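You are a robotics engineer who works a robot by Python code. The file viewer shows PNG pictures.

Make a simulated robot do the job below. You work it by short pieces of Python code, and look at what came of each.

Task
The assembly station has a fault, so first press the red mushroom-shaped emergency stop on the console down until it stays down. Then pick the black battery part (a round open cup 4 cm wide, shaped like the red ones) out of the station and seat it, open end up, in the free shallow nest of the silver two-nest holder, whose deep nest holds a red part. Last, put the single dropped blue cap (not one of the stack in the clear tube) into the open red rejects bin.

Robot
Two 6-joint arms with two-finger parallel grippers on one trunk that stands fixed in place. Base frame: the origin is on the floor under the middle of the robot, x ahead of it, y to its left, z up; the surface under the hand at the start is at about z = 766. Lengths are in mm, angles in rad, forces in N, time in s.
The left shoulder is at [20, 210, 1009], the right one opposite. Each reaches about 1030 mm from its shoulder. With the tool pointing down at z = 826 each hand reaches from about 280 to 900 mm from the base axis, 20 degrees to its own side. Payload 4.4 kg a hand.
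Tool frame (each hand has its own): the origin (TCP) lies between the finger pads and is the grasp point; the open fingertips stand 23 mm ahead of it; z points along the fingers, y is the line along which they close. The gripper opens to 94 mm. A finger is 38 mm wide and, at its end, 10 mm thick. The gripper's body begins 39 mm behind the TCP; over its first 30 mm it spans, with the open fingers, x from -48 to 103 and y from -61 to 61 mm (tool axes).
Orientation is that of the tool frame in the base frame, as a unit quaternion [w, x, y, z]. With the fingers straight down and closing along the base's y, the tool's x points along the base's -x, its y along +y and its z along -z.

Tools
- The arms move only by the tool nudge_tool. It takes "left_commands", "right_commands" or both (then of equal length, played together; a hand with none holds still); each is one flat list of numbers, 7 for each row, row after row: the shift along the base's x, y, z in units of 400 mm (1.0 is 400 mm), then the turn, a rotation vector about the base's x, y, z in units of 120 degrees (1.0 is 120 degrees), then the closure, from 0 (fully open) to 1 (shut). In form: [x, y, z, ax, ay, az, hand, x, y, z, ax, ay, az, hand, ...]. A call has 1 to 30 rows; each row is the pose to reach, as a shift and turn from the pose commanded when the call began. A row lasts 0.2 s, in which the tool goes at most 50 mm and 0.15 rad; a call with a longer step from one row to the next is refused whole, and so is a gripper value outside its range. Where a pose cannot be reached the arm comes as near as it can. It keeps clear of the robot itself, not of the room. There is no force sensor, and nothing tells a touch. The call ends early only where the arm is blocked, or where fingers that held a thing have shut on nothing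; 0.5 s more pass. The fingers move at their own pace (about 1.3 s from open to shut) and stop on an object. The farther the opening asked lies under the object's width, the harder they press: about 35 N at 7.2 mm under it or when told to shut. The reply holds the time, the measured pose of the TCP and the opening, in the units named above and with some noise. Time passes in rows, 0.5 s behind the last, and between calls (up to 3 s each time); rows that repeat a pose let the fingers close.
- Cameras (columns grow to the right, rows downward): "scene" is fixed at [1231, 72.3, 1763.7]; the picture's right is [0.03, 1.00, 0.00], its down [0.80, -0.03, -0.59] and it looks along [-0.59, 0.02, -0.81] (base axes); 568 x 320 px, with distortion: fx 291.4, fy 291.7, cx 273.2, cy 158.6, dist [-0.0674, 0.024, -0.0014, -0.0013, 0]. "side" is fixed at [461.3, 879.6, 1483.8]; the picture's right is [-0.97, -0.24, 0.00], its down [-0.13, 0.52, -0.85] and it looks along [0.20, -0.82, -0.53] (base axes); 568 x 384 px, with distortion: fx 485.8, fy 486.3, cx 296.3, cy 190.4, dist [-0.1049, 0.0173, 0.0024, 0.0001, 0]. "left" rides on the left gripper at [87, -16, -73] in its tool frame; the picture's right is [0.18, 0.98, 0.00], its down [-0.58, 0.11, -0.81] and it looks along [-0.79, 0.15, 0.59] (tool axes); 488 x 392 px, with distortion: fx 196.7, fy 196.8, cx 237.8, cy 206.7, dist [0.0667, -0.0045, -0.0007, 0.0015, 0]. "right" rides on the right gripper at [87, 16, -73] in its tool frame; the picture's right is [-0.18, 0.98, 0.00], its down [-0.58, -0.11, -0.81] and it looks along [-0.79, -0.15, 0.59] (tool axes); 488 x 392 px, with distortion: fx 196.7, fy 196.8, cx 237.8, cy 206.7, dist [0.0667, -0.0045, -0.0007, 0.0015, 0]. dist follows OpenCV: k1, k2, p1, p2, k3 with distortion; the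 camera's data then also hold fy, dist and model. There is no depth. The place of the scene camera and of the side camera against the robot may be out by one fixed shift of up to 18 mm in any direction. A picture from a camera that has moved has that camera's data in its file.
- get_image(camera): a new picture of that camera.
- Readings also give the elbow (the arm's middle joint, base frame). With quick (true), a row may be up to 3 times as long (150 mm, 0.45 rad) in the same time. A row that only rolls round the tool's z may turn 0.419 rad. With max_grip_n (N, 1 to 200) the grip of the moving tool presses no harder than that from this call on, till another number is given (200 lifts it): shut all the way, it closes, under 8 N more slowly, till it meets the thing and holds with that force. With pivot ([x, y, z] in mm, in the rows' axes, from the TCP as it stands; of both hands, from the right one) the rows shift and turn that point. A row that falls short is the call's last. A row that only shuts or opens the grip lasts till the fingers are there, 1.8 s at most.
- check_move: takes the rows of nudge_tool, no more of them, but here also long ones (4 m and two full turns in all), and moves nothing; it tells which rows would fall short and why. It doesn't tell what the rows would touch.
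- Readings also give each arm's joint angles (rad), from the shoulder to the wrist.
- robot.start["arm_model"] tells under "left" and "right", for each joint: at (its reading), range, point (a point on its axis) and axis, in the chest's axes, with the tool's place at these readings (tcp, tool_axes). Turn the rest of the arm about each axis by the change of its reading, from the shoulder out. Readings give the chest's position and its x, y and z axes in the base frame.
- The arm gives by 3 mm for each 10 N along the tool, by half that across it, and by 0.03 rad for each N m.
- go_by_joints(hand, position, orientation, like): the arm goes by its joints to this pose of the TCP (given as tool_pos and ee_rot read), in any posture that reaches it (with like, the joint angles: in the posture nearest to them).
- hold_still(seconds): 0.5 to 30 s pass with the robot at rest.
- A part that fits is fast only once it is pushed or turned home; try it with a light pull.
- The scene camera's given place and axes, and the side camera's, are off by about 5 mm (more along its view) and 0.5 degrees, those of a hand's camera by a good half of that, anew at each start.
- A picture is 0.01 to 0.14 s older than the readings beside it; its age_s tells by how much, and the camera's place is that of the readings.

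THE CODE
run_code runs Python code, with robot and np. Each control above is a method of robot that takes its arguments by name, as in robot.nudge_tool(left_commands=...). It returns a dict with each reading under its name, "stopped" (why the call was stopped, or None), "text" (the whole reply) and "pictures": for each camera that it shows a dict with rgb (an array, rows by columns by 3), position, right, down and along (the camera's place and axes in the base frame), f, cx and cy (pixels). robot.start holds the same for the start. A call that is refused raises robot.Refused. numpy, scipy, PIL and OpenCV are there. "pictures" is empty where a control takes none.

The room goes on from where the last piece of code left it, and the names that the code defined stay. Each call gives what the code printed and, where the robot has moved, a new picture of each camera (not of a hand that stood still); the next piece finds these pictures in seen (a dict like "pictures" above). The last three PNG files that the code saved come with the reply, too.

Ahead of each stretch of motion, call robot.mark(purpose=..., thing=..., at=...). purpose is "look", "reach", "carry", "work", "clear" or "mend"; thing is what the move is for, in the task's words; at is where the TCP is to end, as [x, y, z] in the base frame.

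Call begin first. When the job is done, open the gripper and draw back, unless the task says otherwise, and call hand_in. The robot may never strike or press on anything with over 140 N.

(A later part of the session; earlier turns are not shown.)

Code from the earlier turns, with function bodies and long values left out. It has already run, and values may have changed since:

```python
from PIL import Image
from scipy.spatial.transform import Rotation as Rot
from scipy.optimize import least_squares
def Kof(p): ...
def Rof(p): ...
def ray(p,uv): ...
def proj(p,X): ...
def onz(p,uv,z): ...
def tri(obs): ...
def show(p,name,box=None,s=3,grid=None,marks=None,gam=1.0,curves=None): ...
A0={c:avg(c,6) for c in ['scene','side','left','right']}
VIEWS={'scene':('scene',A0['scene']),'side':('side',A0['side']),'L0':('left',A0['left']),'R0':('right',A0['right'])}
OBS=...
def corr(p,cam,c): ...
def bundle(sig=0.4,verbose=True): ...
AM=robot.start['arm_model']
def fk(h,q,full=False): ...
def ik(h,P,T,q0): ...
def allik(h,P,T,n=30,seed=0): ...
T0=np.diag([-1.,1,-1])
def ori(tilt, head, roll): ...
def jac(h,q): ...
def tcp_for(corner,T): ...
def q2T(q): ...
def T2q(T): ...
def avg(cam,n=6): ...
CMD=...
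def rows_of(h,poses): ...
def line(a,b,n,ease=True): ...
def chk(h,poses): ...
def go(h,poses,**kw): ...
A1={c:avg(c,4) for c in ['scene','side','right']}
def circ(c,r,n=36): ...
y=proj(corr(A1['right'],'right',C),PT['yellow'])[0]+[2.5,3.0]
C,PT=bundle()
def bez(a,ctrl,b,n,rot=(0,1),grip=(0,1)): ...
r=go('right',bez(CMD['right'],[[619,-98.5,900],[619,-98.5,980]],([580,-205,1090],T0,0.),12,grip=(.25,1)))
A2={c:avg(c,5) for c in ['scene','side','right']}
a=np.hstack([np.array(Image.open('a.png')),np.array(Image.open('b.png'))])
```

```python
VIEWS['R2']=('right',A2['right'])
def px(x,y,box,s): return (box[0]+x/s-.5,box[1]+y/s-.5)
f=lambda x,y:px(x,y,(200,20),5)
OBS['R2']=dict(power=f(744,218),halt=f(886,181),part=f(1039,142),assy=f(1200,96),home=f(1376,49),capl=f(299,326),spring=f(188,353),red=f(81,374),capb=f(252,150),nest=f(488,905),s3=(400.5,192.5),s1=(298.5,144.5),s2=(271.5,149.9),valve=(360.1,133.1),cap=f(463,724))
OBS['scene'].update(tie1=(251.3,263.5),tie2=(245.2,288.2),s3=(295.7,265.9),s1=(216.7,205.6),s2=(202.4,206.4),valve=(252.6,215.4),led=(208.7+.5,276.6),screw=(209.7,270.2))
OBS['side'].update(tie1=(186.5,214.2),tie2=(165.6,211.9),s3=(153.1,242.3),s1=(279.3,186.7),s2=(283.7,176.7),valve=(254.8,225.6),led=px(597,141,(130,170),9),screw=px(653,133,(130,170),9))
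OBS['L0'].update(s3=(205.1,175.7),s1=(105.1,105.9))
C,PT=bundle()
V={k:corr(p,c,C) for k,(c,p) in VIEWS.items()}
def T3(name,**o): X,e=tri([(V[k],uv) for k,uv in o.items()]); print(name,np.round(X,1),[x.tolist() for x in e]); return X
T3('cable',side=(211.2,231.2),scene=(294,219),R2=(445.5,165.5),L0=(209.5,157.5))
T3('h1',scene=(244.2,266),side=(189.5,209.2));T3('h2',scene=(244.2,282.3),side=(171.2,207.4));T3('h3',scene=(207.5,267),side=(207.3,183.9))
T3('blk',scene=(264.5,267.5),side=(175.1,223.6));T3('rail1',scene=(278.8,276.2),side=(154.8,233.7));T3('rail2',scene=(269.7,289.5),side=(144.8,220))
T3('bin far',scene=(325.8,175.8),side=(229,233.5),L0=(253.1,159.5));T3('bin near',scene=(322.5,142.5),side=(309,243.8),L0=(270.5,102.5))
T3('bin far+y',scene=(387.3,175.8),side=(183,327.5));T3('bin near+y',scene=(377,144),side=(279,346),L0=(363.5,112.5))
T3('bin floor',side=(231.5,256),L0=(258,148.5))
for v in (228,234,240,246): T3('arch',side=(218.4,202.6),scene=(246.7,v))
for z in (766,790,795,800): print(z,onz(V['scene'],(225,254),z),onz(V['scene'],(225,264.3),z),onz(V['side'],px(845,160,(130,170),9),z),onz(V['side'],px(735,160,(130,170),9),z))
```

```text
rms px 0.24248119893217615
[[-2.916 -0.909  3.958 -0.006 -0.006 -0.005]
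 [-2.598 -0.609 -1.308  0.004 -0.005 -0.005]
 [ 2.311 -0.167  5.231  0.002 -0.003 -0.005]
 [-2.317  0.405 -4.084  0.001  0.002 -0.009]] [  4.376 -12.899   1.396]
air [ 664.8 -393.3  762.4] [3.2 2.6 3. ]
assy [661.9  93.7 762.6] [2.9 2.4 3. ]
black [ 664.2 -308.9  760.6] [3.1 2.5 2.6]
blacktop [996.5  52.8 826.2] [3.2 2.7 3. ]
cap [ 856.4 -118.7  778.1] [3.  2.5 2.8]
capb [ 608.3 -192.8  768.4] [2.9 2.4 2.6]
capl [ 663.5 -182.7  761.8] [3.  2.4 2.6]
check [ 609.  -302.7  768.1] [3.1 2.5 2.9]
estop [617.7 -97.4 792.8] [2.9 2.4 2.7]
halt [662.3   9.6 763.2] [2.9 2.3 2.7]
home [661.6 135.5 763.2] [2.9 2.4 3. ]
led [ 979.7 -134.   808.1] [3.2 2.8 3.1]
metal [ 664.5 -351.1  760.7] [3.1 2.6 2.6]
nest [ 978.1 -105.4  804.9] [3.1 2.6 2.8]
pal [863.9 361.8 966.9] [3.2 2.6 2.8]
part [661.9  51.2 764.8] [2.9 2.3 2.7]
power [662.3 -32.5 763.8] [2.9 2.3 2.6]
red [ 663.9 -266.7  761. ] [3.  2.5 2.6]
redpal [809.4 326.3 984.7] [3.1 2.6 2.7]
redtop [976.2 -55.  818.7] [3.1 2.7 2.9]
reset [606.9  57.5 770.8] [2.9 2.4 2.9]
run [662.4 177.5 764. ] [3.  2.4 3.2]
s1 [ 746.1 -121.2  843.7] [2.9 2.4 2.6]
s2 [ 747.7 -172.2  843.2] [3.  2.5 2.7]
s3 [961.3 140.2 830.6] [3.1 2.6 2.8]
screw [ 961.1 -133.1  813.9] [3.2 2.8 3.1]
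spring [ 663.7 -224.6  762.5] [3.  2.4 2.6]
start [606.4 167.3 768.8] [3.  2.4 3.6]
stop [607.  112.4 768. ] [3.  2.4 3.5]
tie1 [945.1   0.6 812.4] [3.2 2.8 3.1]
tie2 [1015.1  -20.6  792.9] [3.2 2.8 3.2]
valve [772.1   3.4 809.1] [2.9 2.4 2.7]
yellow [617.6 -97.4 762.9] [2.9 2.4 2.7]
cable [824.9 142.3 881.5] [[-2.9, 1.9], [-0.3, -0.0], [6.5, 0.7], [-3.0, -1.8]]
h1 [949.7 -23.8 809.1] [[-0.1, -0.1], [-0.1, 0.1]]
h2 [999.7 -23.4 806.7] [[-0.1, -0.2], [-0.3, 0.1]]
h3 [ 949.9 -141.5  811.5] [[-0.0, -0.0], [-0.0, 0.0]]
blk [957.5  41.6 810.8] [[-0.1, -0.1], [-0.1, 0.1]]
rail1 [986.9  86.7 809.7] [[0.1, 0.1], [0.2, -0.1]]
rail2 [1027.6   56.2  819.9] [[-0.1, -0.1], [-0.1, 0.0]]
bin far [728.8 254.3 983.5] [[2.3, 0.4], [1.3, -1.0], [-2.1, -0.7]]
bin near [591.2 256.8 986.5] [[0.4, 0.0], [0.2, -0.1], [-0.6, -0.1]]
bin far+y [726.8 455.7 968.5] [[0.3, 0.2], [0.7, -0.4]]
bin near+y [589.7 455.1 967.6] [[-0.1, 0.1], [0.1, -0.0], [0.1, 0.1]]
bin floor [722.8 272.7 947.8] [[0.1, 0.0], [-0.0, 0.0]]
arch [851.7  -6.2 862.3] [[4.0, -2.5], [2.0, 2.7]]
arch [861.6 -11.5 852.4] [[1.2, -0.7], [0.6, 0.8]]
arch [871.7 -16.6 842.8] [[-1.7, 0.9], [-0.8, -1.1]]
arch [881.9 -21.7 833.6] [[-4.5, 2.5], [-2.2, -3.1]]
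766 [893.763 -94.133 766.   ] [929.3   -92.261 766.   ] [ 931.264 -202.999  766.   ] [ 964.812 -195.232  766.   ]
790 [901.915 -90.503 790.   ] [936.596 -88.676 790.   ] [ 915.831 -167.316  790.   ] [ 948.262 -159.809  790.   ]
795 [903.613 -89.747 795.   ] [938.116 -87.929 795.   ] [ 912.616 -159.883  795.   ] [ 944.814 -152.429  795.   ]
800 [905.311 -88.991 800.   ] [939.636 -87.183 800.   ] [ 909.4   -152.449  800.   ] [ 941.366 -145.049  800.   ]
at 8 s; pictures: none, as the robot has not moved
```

```python
def corrv(p,d):
    q=dict(p); q['position']=np.array(p['position'])+d[:3]; q['right'],q['down'],q['along']=Rot.from_rotvec(d[3:]).as_matrix()@Rof(p); return q
KNOWN=[]  # (view, X, uv, sig)
def bundle(sig=0.35,verbose=True,only=None):
    names=sorted({n for v in OBS.values() for n in v if sum(n in o for o in OBS.values())>1})
    hv=[v for v in VIEWS if VIEWS[v][0] in ('left','right')]; nc=27+6*len(hv)
    X0=np.array([tri([(VIEWS[v][1],OBS[v][n]) for v in OBS if n in OBS[v]])[0] for n in names])
    pri=np.array(([4,4,7]+[.007]*3)*2+([2.5,2.5,3.5]+[.0045]*3)*2+[9]*3+([.7]*3+[.0018]*3)*len(hv))
    def cams(x):
        o={}
        for v,(c,p) in VIEWS.items():
            q=corr(p,c,x[:27])
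            if v in hv: i=27+6*hv.index(v); q=corrv(q,x[i:i+6])
            o[v]=q
        return o
    def res(x):
        X=x[nc:].reshape(-1,3); r=[x[:nc]/pri]; Q=cams(x)
        for v,o in OBS.items():
            ns=[n for n in o if n in names]
            r.append(((proj(Q[v],X[[names.index(n) for n in ns]])-np.array([o[n] for n in ns]))/sig).ravel())
        for v,Xk,uv,sg in KNOWN:
            q=Q[v] if isinstance(v,str) else corr(v[1],v[0],x[:27])
            r.append((proj(q,Xk)[0]-uv)/sg)
        return np.concatenate(r)
    s=least_squares(res,np.r_[np.zeros(nc),X0.ravel()],loss='soft_l1',f_scale=2,x_scale=np.r_[pri,np.ones(X0.size)])
    cov=np.linalg.inv(s.jac.T@s.jac); sd=np.sqrt(np.diag(cov))[nc:].reshape(-1,3)
    PT=dict(zip(names,s.x[nc:].reshape(-1,3))); Q=cams(s.x)
    if verbose:
        print('rms px',np.sqrt(np.mean(s.fun[nc:]**2))*sig); print(np.round(s.x[:24].reshape(4,6),4),s.x[24:27]); print(hv); print(s.x[27:nc].reshape(-1,6))
        for n,d in zip(names,sd):
            if only is None or n in only: print(n,np.round(PT[n],1),np.round(d,1))
        for v,o in OBS.items():
            for n in o:
                if n in PT:
                    e=proj(Q[v],PT[n])[0]-o[n]
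                    if np.abs(e).max()>.7: print('  res',v,n,e)
    return s.x[:27],PT,Q
KNOWN+=[('side',[617.7+19,-98.2+10,850-23],np.array([319.4,206.5]),.6),('side',[617.7-19,-98.2+10,850-23],np.array([335.3,208.2]),.6)]
C,PT,V=bundle(only=['blacktop','cap','nest','redtop','led','yellow'])
qn=np.array([-0.257,1.56,0,0.659,-2.105,0.304,-1.271])
def info(h,q): J=jac(h,q); return 'smin %.1f det %d'%(np.linalg.svd(J)[1][-1],np.sign(np.linalg.det(J)))
for tilt in (60,62,64,66):
  for hd in (-14,-11,-8,-5):
    T=ori(tilt,hd,180); P=tcp_for([PT['nest'][0],PT['nest'][1],820],T)
    q,e=ik('left',P,T,qn); qq=q.copy(); m=0
    for d in range(1,30):
        qq,e2=ik('left',P+d*np.array([.95,-.31,0]),T,qq)
        if e2>0.2: break
        m=d
    print('nest',tilt,hd,q,round(e,1),info('left',q),m)
for hd in (-15,-10,-5,0,5,10):
    T=ori(64,hd,180); P=tcp_for([PT['blacktop'][0],PT['blacktop'][1],818],T)
    q,e=ik('left',P,T,qn); print('black',hd,q,round(e,1),info('left',q),np.round(fk('left',q,True)[2][[3,4,5]]).tolist())
```

```text
rms px 0.1507417223898756
[[-1.219 -0.48   1.12  -0.004 -0.001 -0.003]
 [-0.755 -0.688  1.053  0.001 -0.002 -0.002]
 [ 1.752  0.2    2.742  0.002 -0.005 -0.   ]
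 [-3.299  1.523 -4.482  0.004 -0.002 -0.001]] [ 1.244 -9.389  1.972]
['L0', 'R0', 'R1', 'R2']
[[ 0.066  0.145 -0.048  0.    -0.001 -0.   ]
 [-0.259  0.066 -0.007 -0.001 -0.001  0.001]
 [-0.429 -0.487  0.032  0.     0.001 -0.   ]
 [ 0.625  0.195  0.157  0.001 -0.    -0.001]]
blacktop [996.4  53.6 827.6] [1.9 2.5 2.4]
cap [ 857.1 -118.6  780.3] [1.5 2.4 2.1]
led [ 980.6 -133.5  810.1] [1.8 2.7 2.5]
nest [ 978.6 -104.4  807.1] [1.7 2.5 2.2]
redtop [976.3 -54.1 820.3] [1.7 2.5 2.3]
yellow [617.8 -99.2 764.1] [1.2 2.3 2. ]
  res side yellow [-0.043 -0.786]
nest 60 -14 [-0.267  1.556  0.     0.64  -1.769  0.202 -1.646] 0.0 smin 12.5 det -1 6
nest 60 -11 [-0.279  1.567  0.     0.623 -1.745  0.256 -1.638] 0.0 smin 14.0 det -1 6
nest 60 -8 [-0.292  1.584  0.     0.595 -1.703  0.31  -1.648] 0.0 smin 14.4 det -1 4
nest 60 -5 [-0.306  1.608  0.     0.548 -1.641  0.365 -1.681] 0.0 smin 12.8 det -1 3
nest 62 -14 [-0.242  1.547  0.     0.66  -2.048  0.189 -1.382] 0.0 smin 16.6 det -1 10
nest 62 -11 [-0.257  1.556  0.     0.654 -1.987  0.246 -1.41 ] 0.0 smin 18.5 det -1 10
nest 62 -8 [-0.272  1.568  0.     0.637 -1.923  0.302 -1.44 ] 0.0 smin 19.5 det -1 8
nest 62 -5 [-0.288  1.586  0.     0.607 -1.854  0.356 -1.478] 0.0 smin 19.1 det -1 6
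nest 64 -14 [-0.224  1.545  0.     0.661 -2.274  0.186 -1.17 ] 0.0 smin 19.9 det -1 14
nest 64 -11 [-0.24   1.55   0.     0.665 -2.184  0.247 -1.225] 0.0 smin 22.3 det -1 13
nest 64 -8 [-0.257  1.56   0.     0.658 -2.102  0.303 -1.273] 0.0 smin 23.7 det -1 11
nest 64 -5 [-0.273  1.576  0.     0.637 -2.022  0.358 -1.321] 0.0 smin 23.9 det -1 9
nest 66 -14 [-0.21   1.545  0.     0.654 -2.465  0.19  -0.99 ] 0.0 smin 22.7 det -1 17
nest 66 -11 [-0.227  1.548  0.     0.668 -2.351  0.254 -1.07 ] 0.0 smin 25.8 det -1 16
nest 66 -8 [-0.244  1.557  0.     0.668 -2.253  0.312 -1.133] 0.0 smin 27.6 det -1 14
nest 66 -5 [-0.261  1.57   0.     0.655 -2.163  0.366 -1.19 ] 0.0 smin 28.1 det -1 12
black -15 [-0.023  1.431  0.     0.684 -2.862  0.011 -0.697] 11.5 smin 5.8 det -1 [[489.0, 208.0, 1035.0], [611.0, 196.0, 1011.0], [835.0, 89.0, 930.0]]
black -10 [-0.027  1.416  0.     0.744 -2.862  0.108 -0.655] 0.5 smin 16.1 det -1 [[488.0, 209.0, 1043.0], [609.0, 195.0, 1014.0], [828.0, 83.0, 923.0]]
black -5 [-0.054  1.411  0.     0.816 -2.57   0.234 -0.887] 0.0 smin 29.0 det -1 [[487.0, 197.0, 1049.0], [606.0, 178.0, 1014.0], [826.0, 69.0, 923.0]]
black 0 [-0.081  1.418  0.     0.837 -2.391  0.333 -1.004] 0.0 smin 35.6 det -1 [[487.0, 185.0, 1050.0], [604.0, 161.0, 1013.0], [825.0, 54.0, 923.0]]
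black 5 [-0.107  1.433  0.     0.831 -2.25   0.422 -1.085] 0.0 smin 39.4 det -1 [[486.0, 171.0, 1048.0], [603.0, 144.0, 1011.0], [826.0, 39.0, 923.0]]
black 10 [-0.133  1.457  0.     0.801 -2.125  0.505 -1.151] 0.0 smin 40.8 det -1 [[485.0, 156.0, 1042.0], [602.0, 126.0, 1006.0], [828.0, 24.0, 923.0]]
at 8 s; pictures: none, as the robot has not moved
```

```python
TB=ori(64,-3,180); PB=tcp_for([996.4,53.6,819],TB); PRE=PB+[-22,1,52]
qpre,e=ik('left',PRE,TB,[-0.06,1.41,0,0.82,-2.5,0.27,-0.9]); print(PRE,qpre,e,info('left',qpre))
q0=np.array(AM['left']['at'])
def jpath(h,qs,n,g0,g1,ramp=3):
    # bezier in joint space, resampled to even steps with short ramps
    from math import comb
    qs=np.array(qs); k=len(qs)-1; u=np.linspace(0,1,200)
    Q=sum(comb(k,i)*(u**i*(1-u)**(k-i))[:,None]*qs[i] for i in range(k+1))
    F=[fk(h,q) for q in Q]
    d=[max(np.linalg.norm(F[i+1][0]-F[i][0])/50,Rot.from_matrix(F[i+1][1]@F[i][1].T).magnitude()/.15) for i in range(199)]
    L=np.r_[0,np.cumsum(d)]
    w=np.array([min(1,(i+.6)/ramp,(n-i-.4)/ramp) for i in range(n)]); s=np.cumsum(w)/w.sum()*L[-1]
    print('peak step',L[-1]/w.sum())
    Qs=np.array([[np.interp(x,L,Q[:,j]) for j in range(7)] for x in s])
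    return [(fk(h,q)[0],Rot.from_matrix(fk(h,q)[1]).as_matrix(),g0+(g1-g0)*min(1,max(0,(i+1-n*.5)/(n*.25)))) for i,q in enumerate(Qs)],Qs
pl,Qs=jpath('left',[q0,qpre],27,0,1-58/94)
for (P,T,g),q in zip(pl,Qs): print(np.round(P),np.round(T[:,2],2),q,info('left',q),'cam',np.round(P+T@[87,-16,-73]),np.round(fk('left',q,True)[2][[4,5]]).tolist())
chk('left',pl)
TN=ori(64,-9,180); PN=tcp_for([978.6,-104.4,821],TN)
chk('left',pl[1::2]+[pl[-1],(PB,TB,.4),(PB+[-5,0,40],TB,.4),(PN+[0,0,40],TN,.4),(PN,TN,.4),(PN+[6,-2,0],TN,.4)])
```

```text
[962.074  55.246 898.16 ] [-0.087  1.266  0.     1.022 -2.526  0.323 -0.891] 1.5939148707751644e-11 smin 38.0 det -1
peak step 0.9096382747192853
[ 509.  176. 1293.] [ 0.02  0.02 -1.  ] [-0.506  0.223  0.     1.588 -0.327  1.502  0.539] smin 121.2 det -1 cam [ 420.  160. 1364.] [[255.0, 245.0, 1484.0], [506.0, 173.0, 1470.0]]
[ 530.  179. 1289.] [ 0.06  0.06 -1.  ] [-0.494  0.252  0.     1.572 -0.389  1.469  0.499] smin 117.5 det -1 cam [ 438.  164. 1356.] [[268.0, 239.0, 1479.0], [519.0, 169.0, 1465.0]]
[ 564.  184. 1283.] [ 0.13  0.12 -0.98] [-0.476  0.299  0.     1.547 -0.487  1.416  0.435] smin 111.8 det -1 cam [ 467.  171. 1343.] [[289.0, 231.0, 1471.0], [541.0, 163.0, 1457.0]]
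[ 601.  190. 1277.] [ 0.21  0.19 -0.96] [-0.455  0.351  0.     1.519 -0.596  1.358  0.364] smin 105.7 det -1 cam [ 499.  180. 1329.] [[312.0, 223.0, 1461.0], [564.0, 156.0, 1447.0]]
[ 636.  194. 1271.] [ 0.28  0.25 -0.93] [-0.434  0.401  0.     1.491 -0.703  1.301  0.295] smin 100.0 det -1 cam [ 531.  189. 1317.] [[334.0, 216.0, 1449.0], [586.0, 149.0, 1435.0]]
[ 669.  197. 1265.] [ 0.35  0.31 -0.89] [-0.415  0.45   0.     1.465 -0.806  1.245  0.228] smin 94.8 det -1 cam [ 562.  197. 1305.] [[355.0, 209.0, 1437.0], [607.0, 142.0, 1422.0]]
[ 700.  198. 1258.] [ 0.41  0.35 -0.84] [-0.396  0.498  0.     1.439 -0.907  1.191  0.162] smin 89.9 det -1 cam [ 592.  205. 1295.] [[375.0, 203.0, 1423.0], [627.0, 135.0, 1407.0]]
[ 729.  198. 1251.] [ 0.47  0.39 -0.79] [-0.377  0.545  0.     1.414 -1.005  1.139  0.098] smin 85.3 det -1 cam [ 621.  212. 1286.] [[394.0, 198.0, 1409.0], [646.0, 129.0, 1391.0]]
[ 757.  197. 1244.] [ 0.53  0.42 -0.74] [-0.359  0.59   0.     1.389 -1.101  1.087  0.036] smin 81.1 det -1 cam [ 649.  217. 1277.] [[413.0, 194.0, 1394.0], [664.0, 123.0, 1375.0]]
[ 783.  194. 1235.] [ 0.58  0.43 -0.69] [-0.341  0.635  0.     1.365 -1.195  1.037 -0.025] smin 77.2 det -1 cam [ 677.  221. 1269.] [[430.0, 190.0, 1378.0], [680.0, 117.0, 1357.0]]
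[ 807.  189. 1225.] [ 0.63  0.44 -0.64] [-0.323  0.679  0.     1.341 -1.287  0.987 -0.085] smin 73.7 det -1 cam [ 704.  223. 1260.] [[447.0, 187.0, 1362.0], [696.0, 111.0, 1338.0]]
[ 830.  184. 1213.] [ 0.67  0.44 -0.59] [-0.306  0.722  0.     1.317 -1.378  0.939 -0.144] smin 70.4 det -1 cam [ 730.  224. 1252.] [[463.0, 184.0, 1345.0], [711.0, 106.0, 1318.0]]
[ 851.  177. 1201.] [ 0.72  0.43 -0.55] [-0.289  0.764  0.     1.294 -1.468  0.891 -0.203] smin 67.4 det -1 cam [ 755.  222. 1243.] [[477.0, 182.0, 1327.0], [724.0, 101.0, 1297.0]]
[ 870.  169. 1186.] [ 0.76  0.42 -0.51] [-0.272  0.806  0.     1.272 -1.556  0.843 -0.26 ] smin 64.6 det -1 cam [ 778.  219. 1234.] [[491.0, 180.0, 1309.0], [737.0, 96.0, 1276.0]]
[ 888.  161. 1170.] [ 0.79  0.39 -0.47] [-0.255  0.847  0.     1.249 -1.643  0.797 -0.317] smin 62.1 det -1 cam [ 801.  213. 1223.] [[505.0, 178.0, 1291.0], [748.0, 91.0, 1253.0]]
[ 904.  152. 1152.] [ 0.82  0.37 -0.44] [-0.239  0.888  0.     1.227 -1.73   0.75  -0.373] smin 59.8 det -1 cam [ 822.  206. 1212.] [[517.0, 177.0, 1272.0], [759.0, 87.0, 1230.0]]
[ 918.  142. 1133.] [ 0.85  0.33 -0.41] [-0.222  0.929  0.     1.205 -1.815  0.705 -0.428] smin 57.6 det -1 cam [ 842.  197. 1198.] [[528.0, 177.0, 1253.0], [768.0, 83.0, 1206.0]]
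[ 931.  131. 1112.] [ 0.87  0.29 -0.39] [-0.206  0.969  0.     1.183 -1.9    0.659 -0.483] smin 55.6 det -1 cam [ 861.  187. 1184.] [[539.0, 176.0, 1234.0], [776.0, 79.0, 1181.0]]
[ 941.  121. 1089.] [ 0.89  0.25 -0.38] [-0.19   1.009  0.     1.162 -1.983  0.614 -0.538] smin 53.6 det -1 cam [ 877.  175. 1167.] [[549.0, 176.0, 1214.0], [783.0, 76.0, 1156.0]]
[ 950.  110. 1064.] [ 0.9   0.21 -0.37] [-0.174  1.048  0.     1.14  -2.067  0.57  -0.592] smin 51.7 det -1 cam [ 892.  161. 1149.] [[558.0, 176.0, 1194.0], [790.0, 73.0, 1130.0]]
[ 956.   99. 1038.] [ 0.91  0.16 -0.37] [-0.159  1.088  0.     1.119 -2.15   0.525 -0.646] smin 49.7 det -1 cam [ 905.  147. 1129.] [[566.0, 177.0, 1173.0], [795.0, 71.0, 1103.0]]
[ 961.   89. 1010.] [ 0.92  0.11 -0.38] [-0.143  1.127  0.     1.098 -2.232  0.481 -0.699] smin 47.6 det -1 cam [ 916.  131. 1106.] [[573.0, 178.0, 1153.0], [798.0, 69.0, 1076.0]]
[964.  79. 981.] [ 0.92  0.07 -0.39] [-0.127  1.166  0.     1.077 -2.314  0.437 -0.753] smin 45.3 det -1 cam [ 925.  115. 1082.] [[580.0, 178.0, 1132.0], [801.0, 67.0, 1049.0]]
[965.  69. 950.] [ 0.92  0.02 -0.4 ] [-0.112  1.204  0.     1.056 -2.396  0.393 -0.806] smin 42.8 det -1 cam [ 931.   99. 1055.] [[585.0, 179.0, 1111.0], [803.0, 65.0, 1021.0]]
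[964.  61. 922.] [ 0.91 -0.02 -0.42] [-0.098  1.238  0.     1.038 -2.466  0.355 -0.852] smin 40.3 det -1 cam [ 934.   85. 1030.] [[589.0, 180.0, 1092.0], [803.0, 64.0, 997.0]]
[963.  57. 905.] [ 0.9  -0.04 -0.43] [-0.09   1.259  0.     1.026 -2.51   0.332 -0.88 ] smin 38.7 det -1 cam [ 935.   76. 1014.] [[592.0, 181.0, 1081.0], [803.0, 64.0, 981.0]]
[962.  55. 898.] [ 0.9  -0.05 -0.44] [-0.087  1.266  0.     1.022 -2.526  0.323 -0.891] smin 38.0 det -1 cam [ 935.   73. 1008.] [[592.0, 181.0, 1076.0], [803.0, 64.0, 976.0]]
left hand would fall short: row 26 (row 26: the arm is stretched; short by 15.0 mm and 5.131 rad; another posture of the arm reaches the last pose)
left hand would fall short: row 13 (row 13: the arm is stretched; short by 38.0 mm and 5.061 rad; another posture of the arm reaches the last pose)
at 8 s; pictures: scene, side
```

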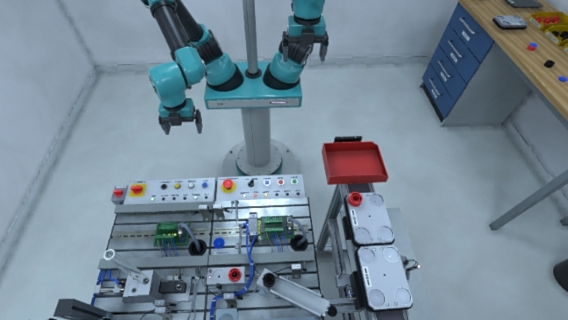

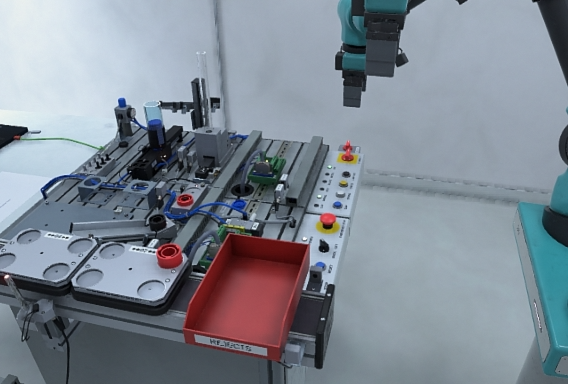

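```python
def rows_of(h,poses):
    P,T,g=CMD[h]; out=[]; last=np.zeros(3)
    for p,t,gg in poses:
        rv=Rot.from_matrix(t@T.T).as_rotvec(); n=np.linalg.norm(rv)
        if n>1:
            alt=rv/n*(n-2*np.pi)
            if np.linalg.norm(alt-last)<np.linalg.norm(rv-last): rv=alt
        last=rv
        out+=list((np.array(p)-P)/400)+list(rv/np.radians(120))+[float(gg)]
    return [float(x) for x in out]
print(np.array(rows_of('left',pl)).reshape(-1,7)[-5:])
chk('left',pl)
chk('left',pl[1::2]+[pl[-1],(PB,TB,.4),(PB+[-5,0,40],TB,.4),(PN+[0,0,40],TN,.4),(PN,TN,.4),(PN+[3,-1,0],TN,.4),(PN+[6,-2,0],TN,.4),(PN+[9,-3,0],TN,.4),(PN+[12,-4,0],TN,.4),(PN+[15,-5,0],TN,.4),(PN+[18,-6,0],TN,.4),(PN+[24,-8,0],TN,.4),(PN+[30,-10,0],TN,.4)])
```

```text
[[ 1.158 -0.238 -0.785  0.758 -0.078 -1.126  0.383]
 [ 1.161 -0.262 -0.861  0.778 -0.058 -1.189  0.383]
 [ 1.158 -0.282 -0.931  0.794 -0.039 -1.243  0.383]
 [ 1.155 -0.293 -0.974  0.803 -0.026 -1.277  0.383]
 [ 1.153 -0.297 -0.991  0.806 -0.022 -1.29   0.383]]
every row is in reach
left hand would fall short: row 23, 24, 25, 26 (row 23: the arm is stretched; short by 4.0 mm and 0.0 rad; no clear posture reaches the last pose from here)
at 8 s; pictures: scene, side
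```

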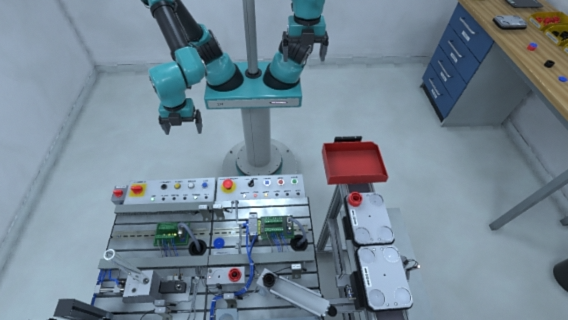

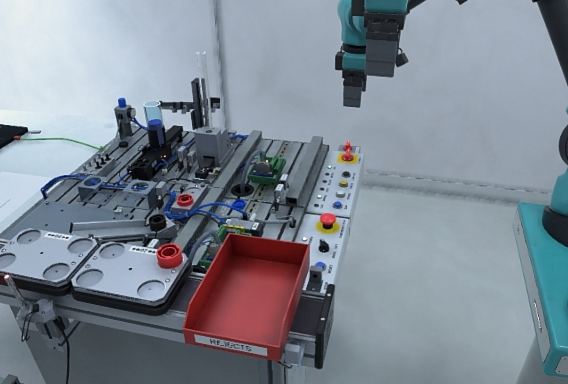

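```python
robot.mark(purpose='reach',thing='black battery part',at=[float(x) for x in PRE])
r=go('left',pl); R3=r
print(r['text'])
A3={c:avg(c,5) for c in ['scene','side','left']}
pc=corr(A3['left'],'left',C)
show(pc,'a.png',(0,0,488,260),3.2,20,gam=.8,marks=proj(pc,[PT[n] for n in ('blacktop','nest','redtop','led','screw','s3','tie1','tie2')]))
show(A3['side'],'b.png',(120,90,330,260),6,10,gam=.8)
```

```text
stopped None t 13.6 cmd [962.074  55.246 898.16 ] meas [962.6, 53.4, 899.7] roterr [-0.001 -0.     0.005] gap 59.2 q [-0.087, 1.265, 0.0, 1.021, -2.519, 0.325, -0.895]
time: 13.6
left_tool_pos: [962.6, 53.4, 899.7]
left_ee_rot: [0.013, 0.848, -0.02, 0.53]
left_finger_gap: 59.2
left_joint angles: [-0.087, 1.265, 0.0, 1.021, -2.519, 0.325, -0.895]
left_elbow: [478.0, 205.6, 1118.2]
right_tool_pos: [581.0, -204.3, 1090.9]
right_ee_rot: [0.0, 0.0, 1.0, -0.001]
right_finger_gap: 94.0
right_joint angles: [-0.278, 0.419, 0.0, 1.799, -0.387, 1.056, 0.492]
right_elbow: [239.0, -289.2, 1414.0]
left joints allow a turn about the tool's z of: [2.094, -3.84]
chest position: [0.5, -0.4, 1008.7]
chest axes: [[1.0, 0.0, 0.0], [0.0, 1.0, 0.0], [0.0, 0.0, 1.0]]
at 14 s; pictures: scene, left, side, a.png, b.png
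```

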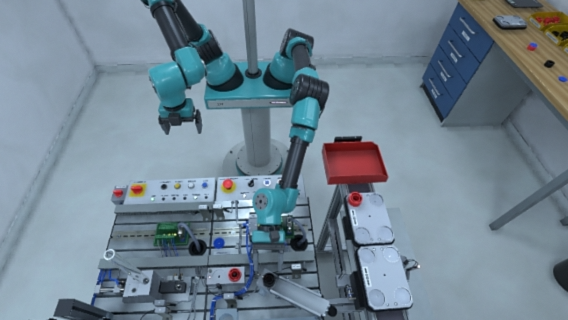

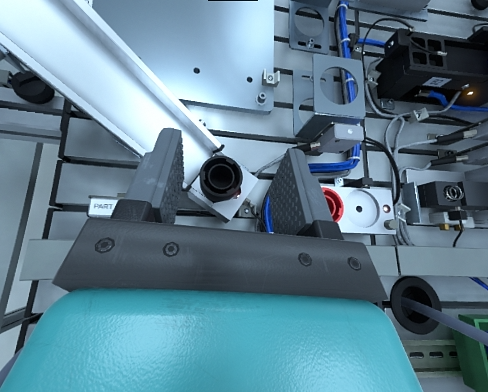

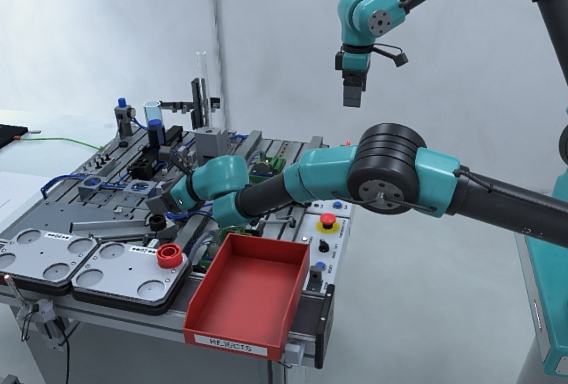

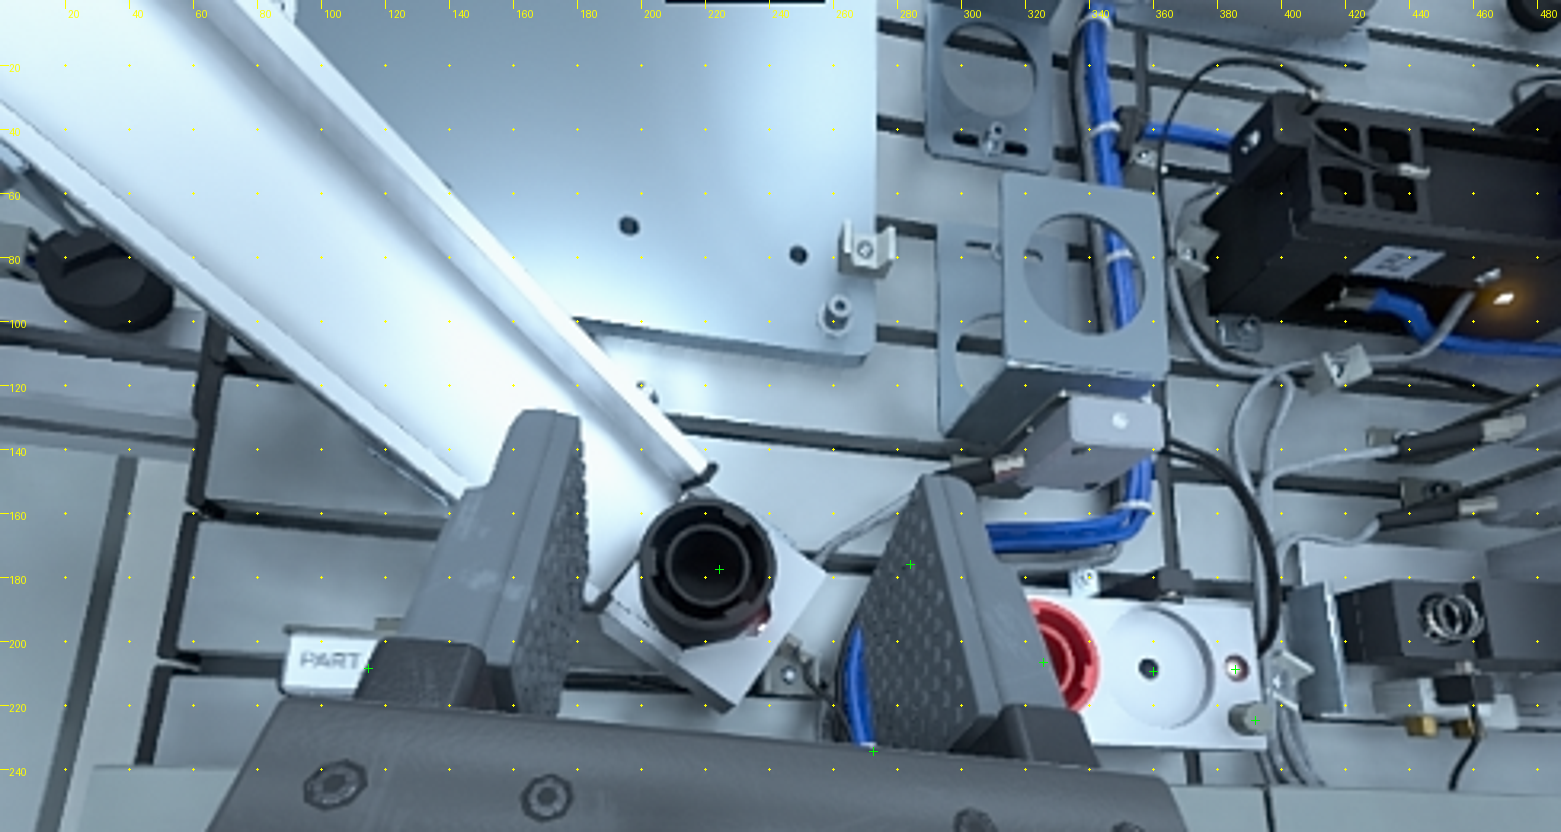

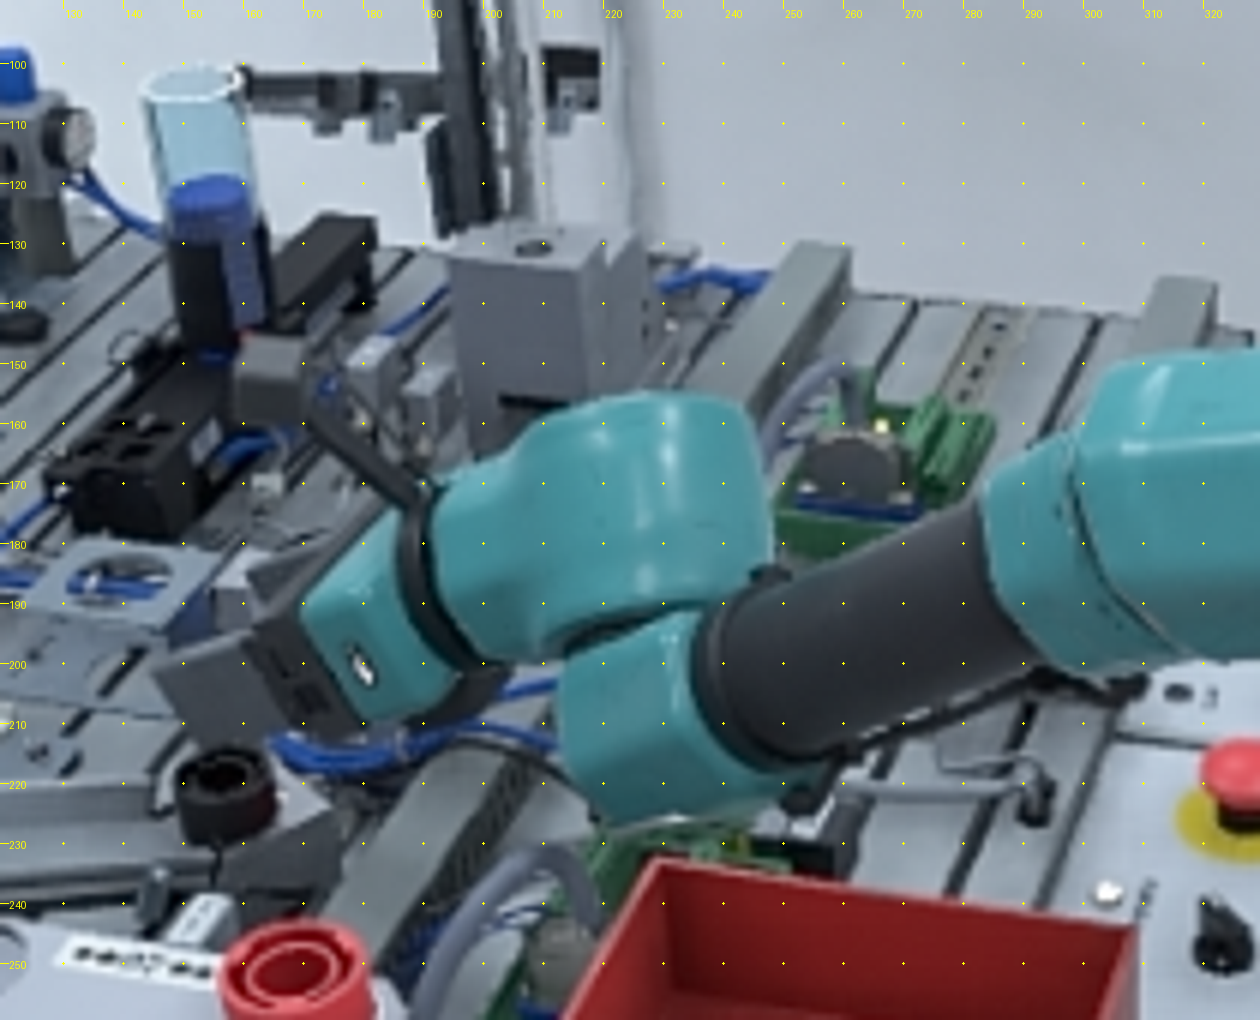

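```python
def ring(c,a,r,n=24):
    a=np.array(a)/np.linalg.norm(a); u=np.cross(a,[.3,.5,.8]); u/=np.linalg.norm(u); v=np.cross(a,u); t=np.linspace(0,2*np.pi,n+1)
    return np.array(c)+r*(np.outer(np.cos(t),u)+np.outer(np.sin(t),v))
def wrist(h,q):
    P,T,pts,axs=fk(h,q,True); W=pts[5]; a=axs[5]/np.linalg.norm(axs[5]); off=(pts[4]-W)@a
    a=a*np.sign(off); F=W+abs(off)*a; fa=(pts[4]-F)/np.linalg.norm(pts[4]-F)
    return P,T,W,a,F,fa,pts
def armrings(h,q):
    P,T,W,a,F,fa,pts=wrist(h,q)
    R=[ring(W-a*36,a,36),ring(W+a*30,a,40),ring(F-a*30,a,36),ring(F+a*30,a,34),ring(F+a*38,a,26)]
    R+=[ring(F+fa*d,fa,30) for d in (50,120,200)]
    R+=[ring(P-T[:,2]*d,T[:,2],36) for d in (100,130)]
    return R
q=R3['left_joint angles']; print([np.round(x,2) for x in wrist('left',q)[2:6]])
show(A3['side'],'a.png',(140,130,330,260),7,10,gam=.8,curves=[proj(V['side'],c) for c in armrings('left',q)])
show(A3['scene'],'b.png',(220,150,340,290),8,10,gam=.8,curves=[proj(V['scene'],c) for c in armrings('left',q)])
qr=[-0.281, 0.841, 0.0, 1.869, -0.607, 0.62, 0.813]
show(A1['side'],'c.png',(295,40,430,210),7,10,gam=.8,curves=[proj(V['side'],c) for c in armrings('right',qr)])
for nm,P,T in (('black',PB,TB),('nest',PN,TN)):
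    q,e=ik('left',P,T,qn); print(nm,q,[np.round(x,2) for x in wrist('left',q)[2:6]])
    for c in armrings('left',q): print('   ',np.round(c[c[:,2].argmin()]),np.round(c[c[:,1].argmax()]))
```

```text
[array([803.77,  64.27, 977.27]), array([-0.31,  0.64, -0.7 ]), array([781.87, 109.45, 927.72]), array([-0.75,  0.29,  0.59])]
black [-0.066  1.411  0.     0.829 -2.49   0.275 -0.943] [array([825.18,  62.6 , 923.71]), array([-0.32,  0.61, -0.73]), array([802.36, 105.29, 872.4 ]), array([-0.78,  0.26,  0.57])]
    [847.  17. 925.] [844.  69. 971.]
    [827.  54. 874.] [823. 113. 925.]
    [823.  63. 870.] [819. 116. 915.]
    [803. 101. 827.] [799. 150. 870.]
    [798. 111. 827.] [795. 149. 860.]
    [748. 127. 876.] [770. 147. 897.]
    [694. 145. 916.] [716. 166. 937.]
    [631. 166. 961.] [653. 186. 982.]
    [879.  59. 858.] [896.  95. 889.]
    [852.  60. 871.] [869.  96. 902.]
nest [-0.252  1.555  0.     0.663 -2.128  0.285 -1.259] [array([809.26, -77.56, 925.71]), array([-0.36,  0.37, -0.86]), array([783.58, -51.58, 865.37]), array([-0.77,  0.39,  0.5 ])]
    [ 843. -113.  938.] [826. -57. 969.]
    [822. -92. 879.] [802. -29. 914.]
    [816. -85. 872.] [798. -29. 904.]
    [793. -62. 822.] [776.  -9. 852.]
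    [785. -54. 819.] [772. -13. 842.]
    [733. -22. 864.] [756.  -4. 886.]
    [679.   5. 899.] [702.  23. 921.]
    [617.  37. 939.] [640.  55. 961.]
    [862. -88. 860.] [882. -53. 890.]
    [835. -84. 873.] [856. -49. 903.]
at 14 s; pictures: a.png, b.png, c.png
```

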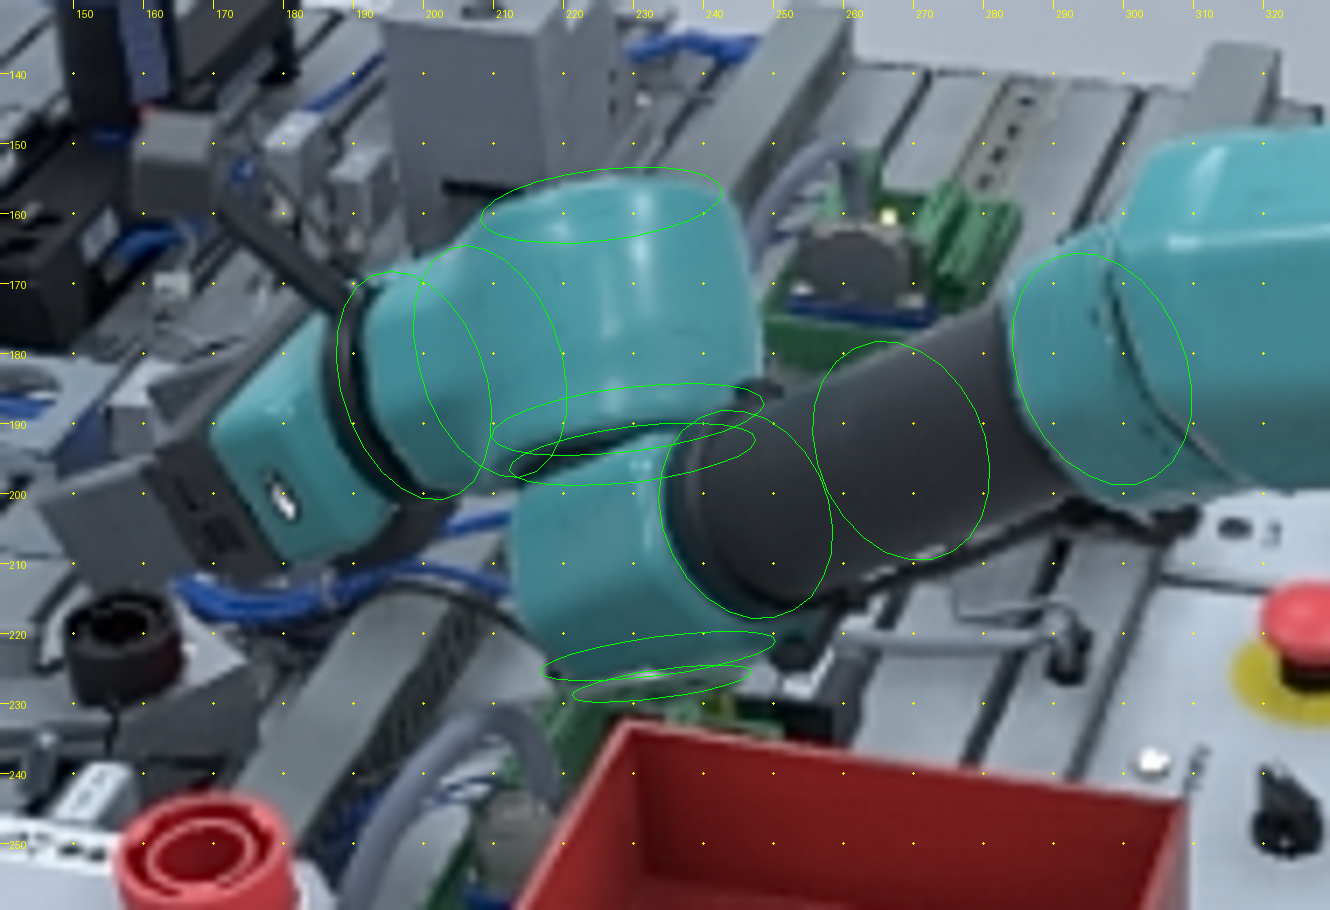

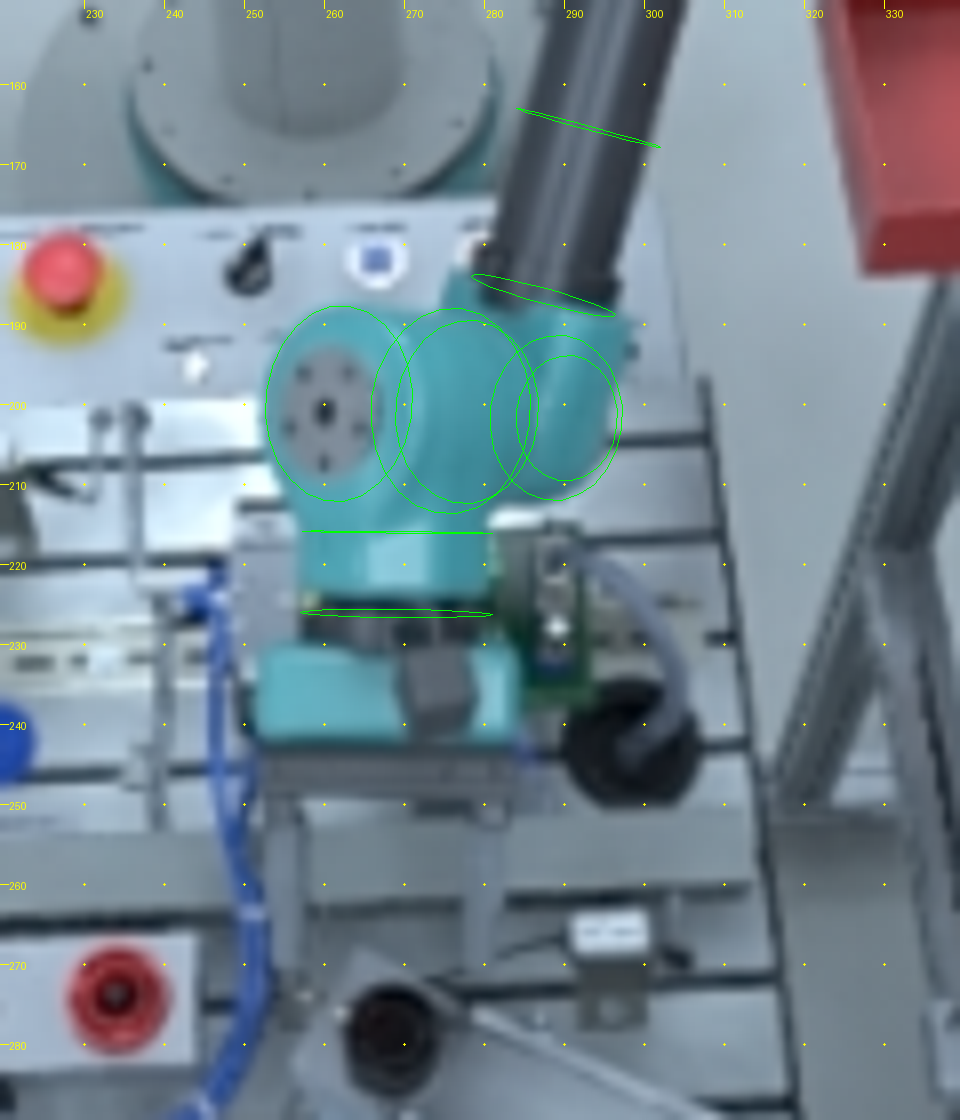

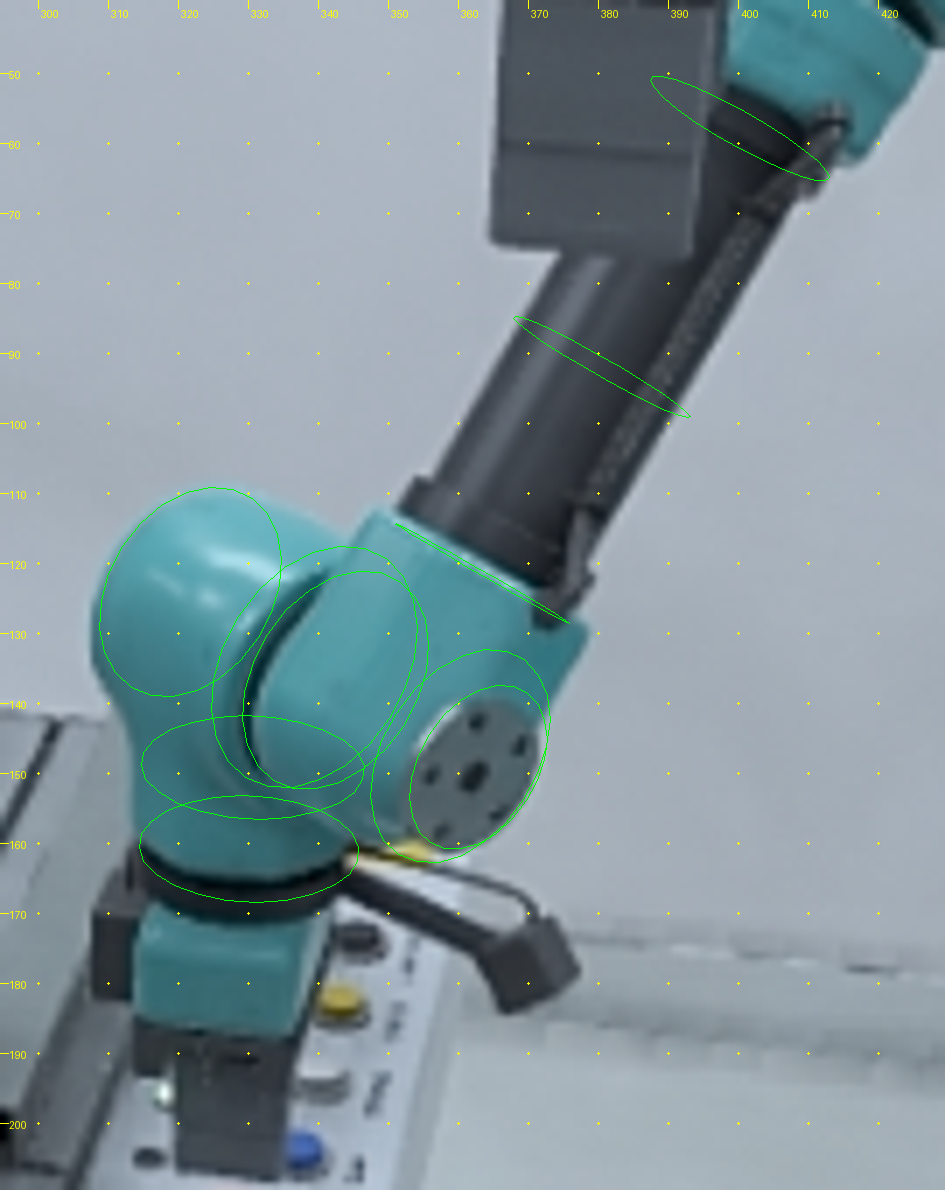

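```python
show(A0['scene'],'a.png',(230,205,315,270),14,5,gam=.9)
show(A0['side'],'b.png',(180,190,270,275),13,5,gam=.8)
show(A0['left'],'c.png',(135,100,230,180),13,5,gam=.9)
```

```text
at 14 s; pictures: a.png, b.png, c.png
```

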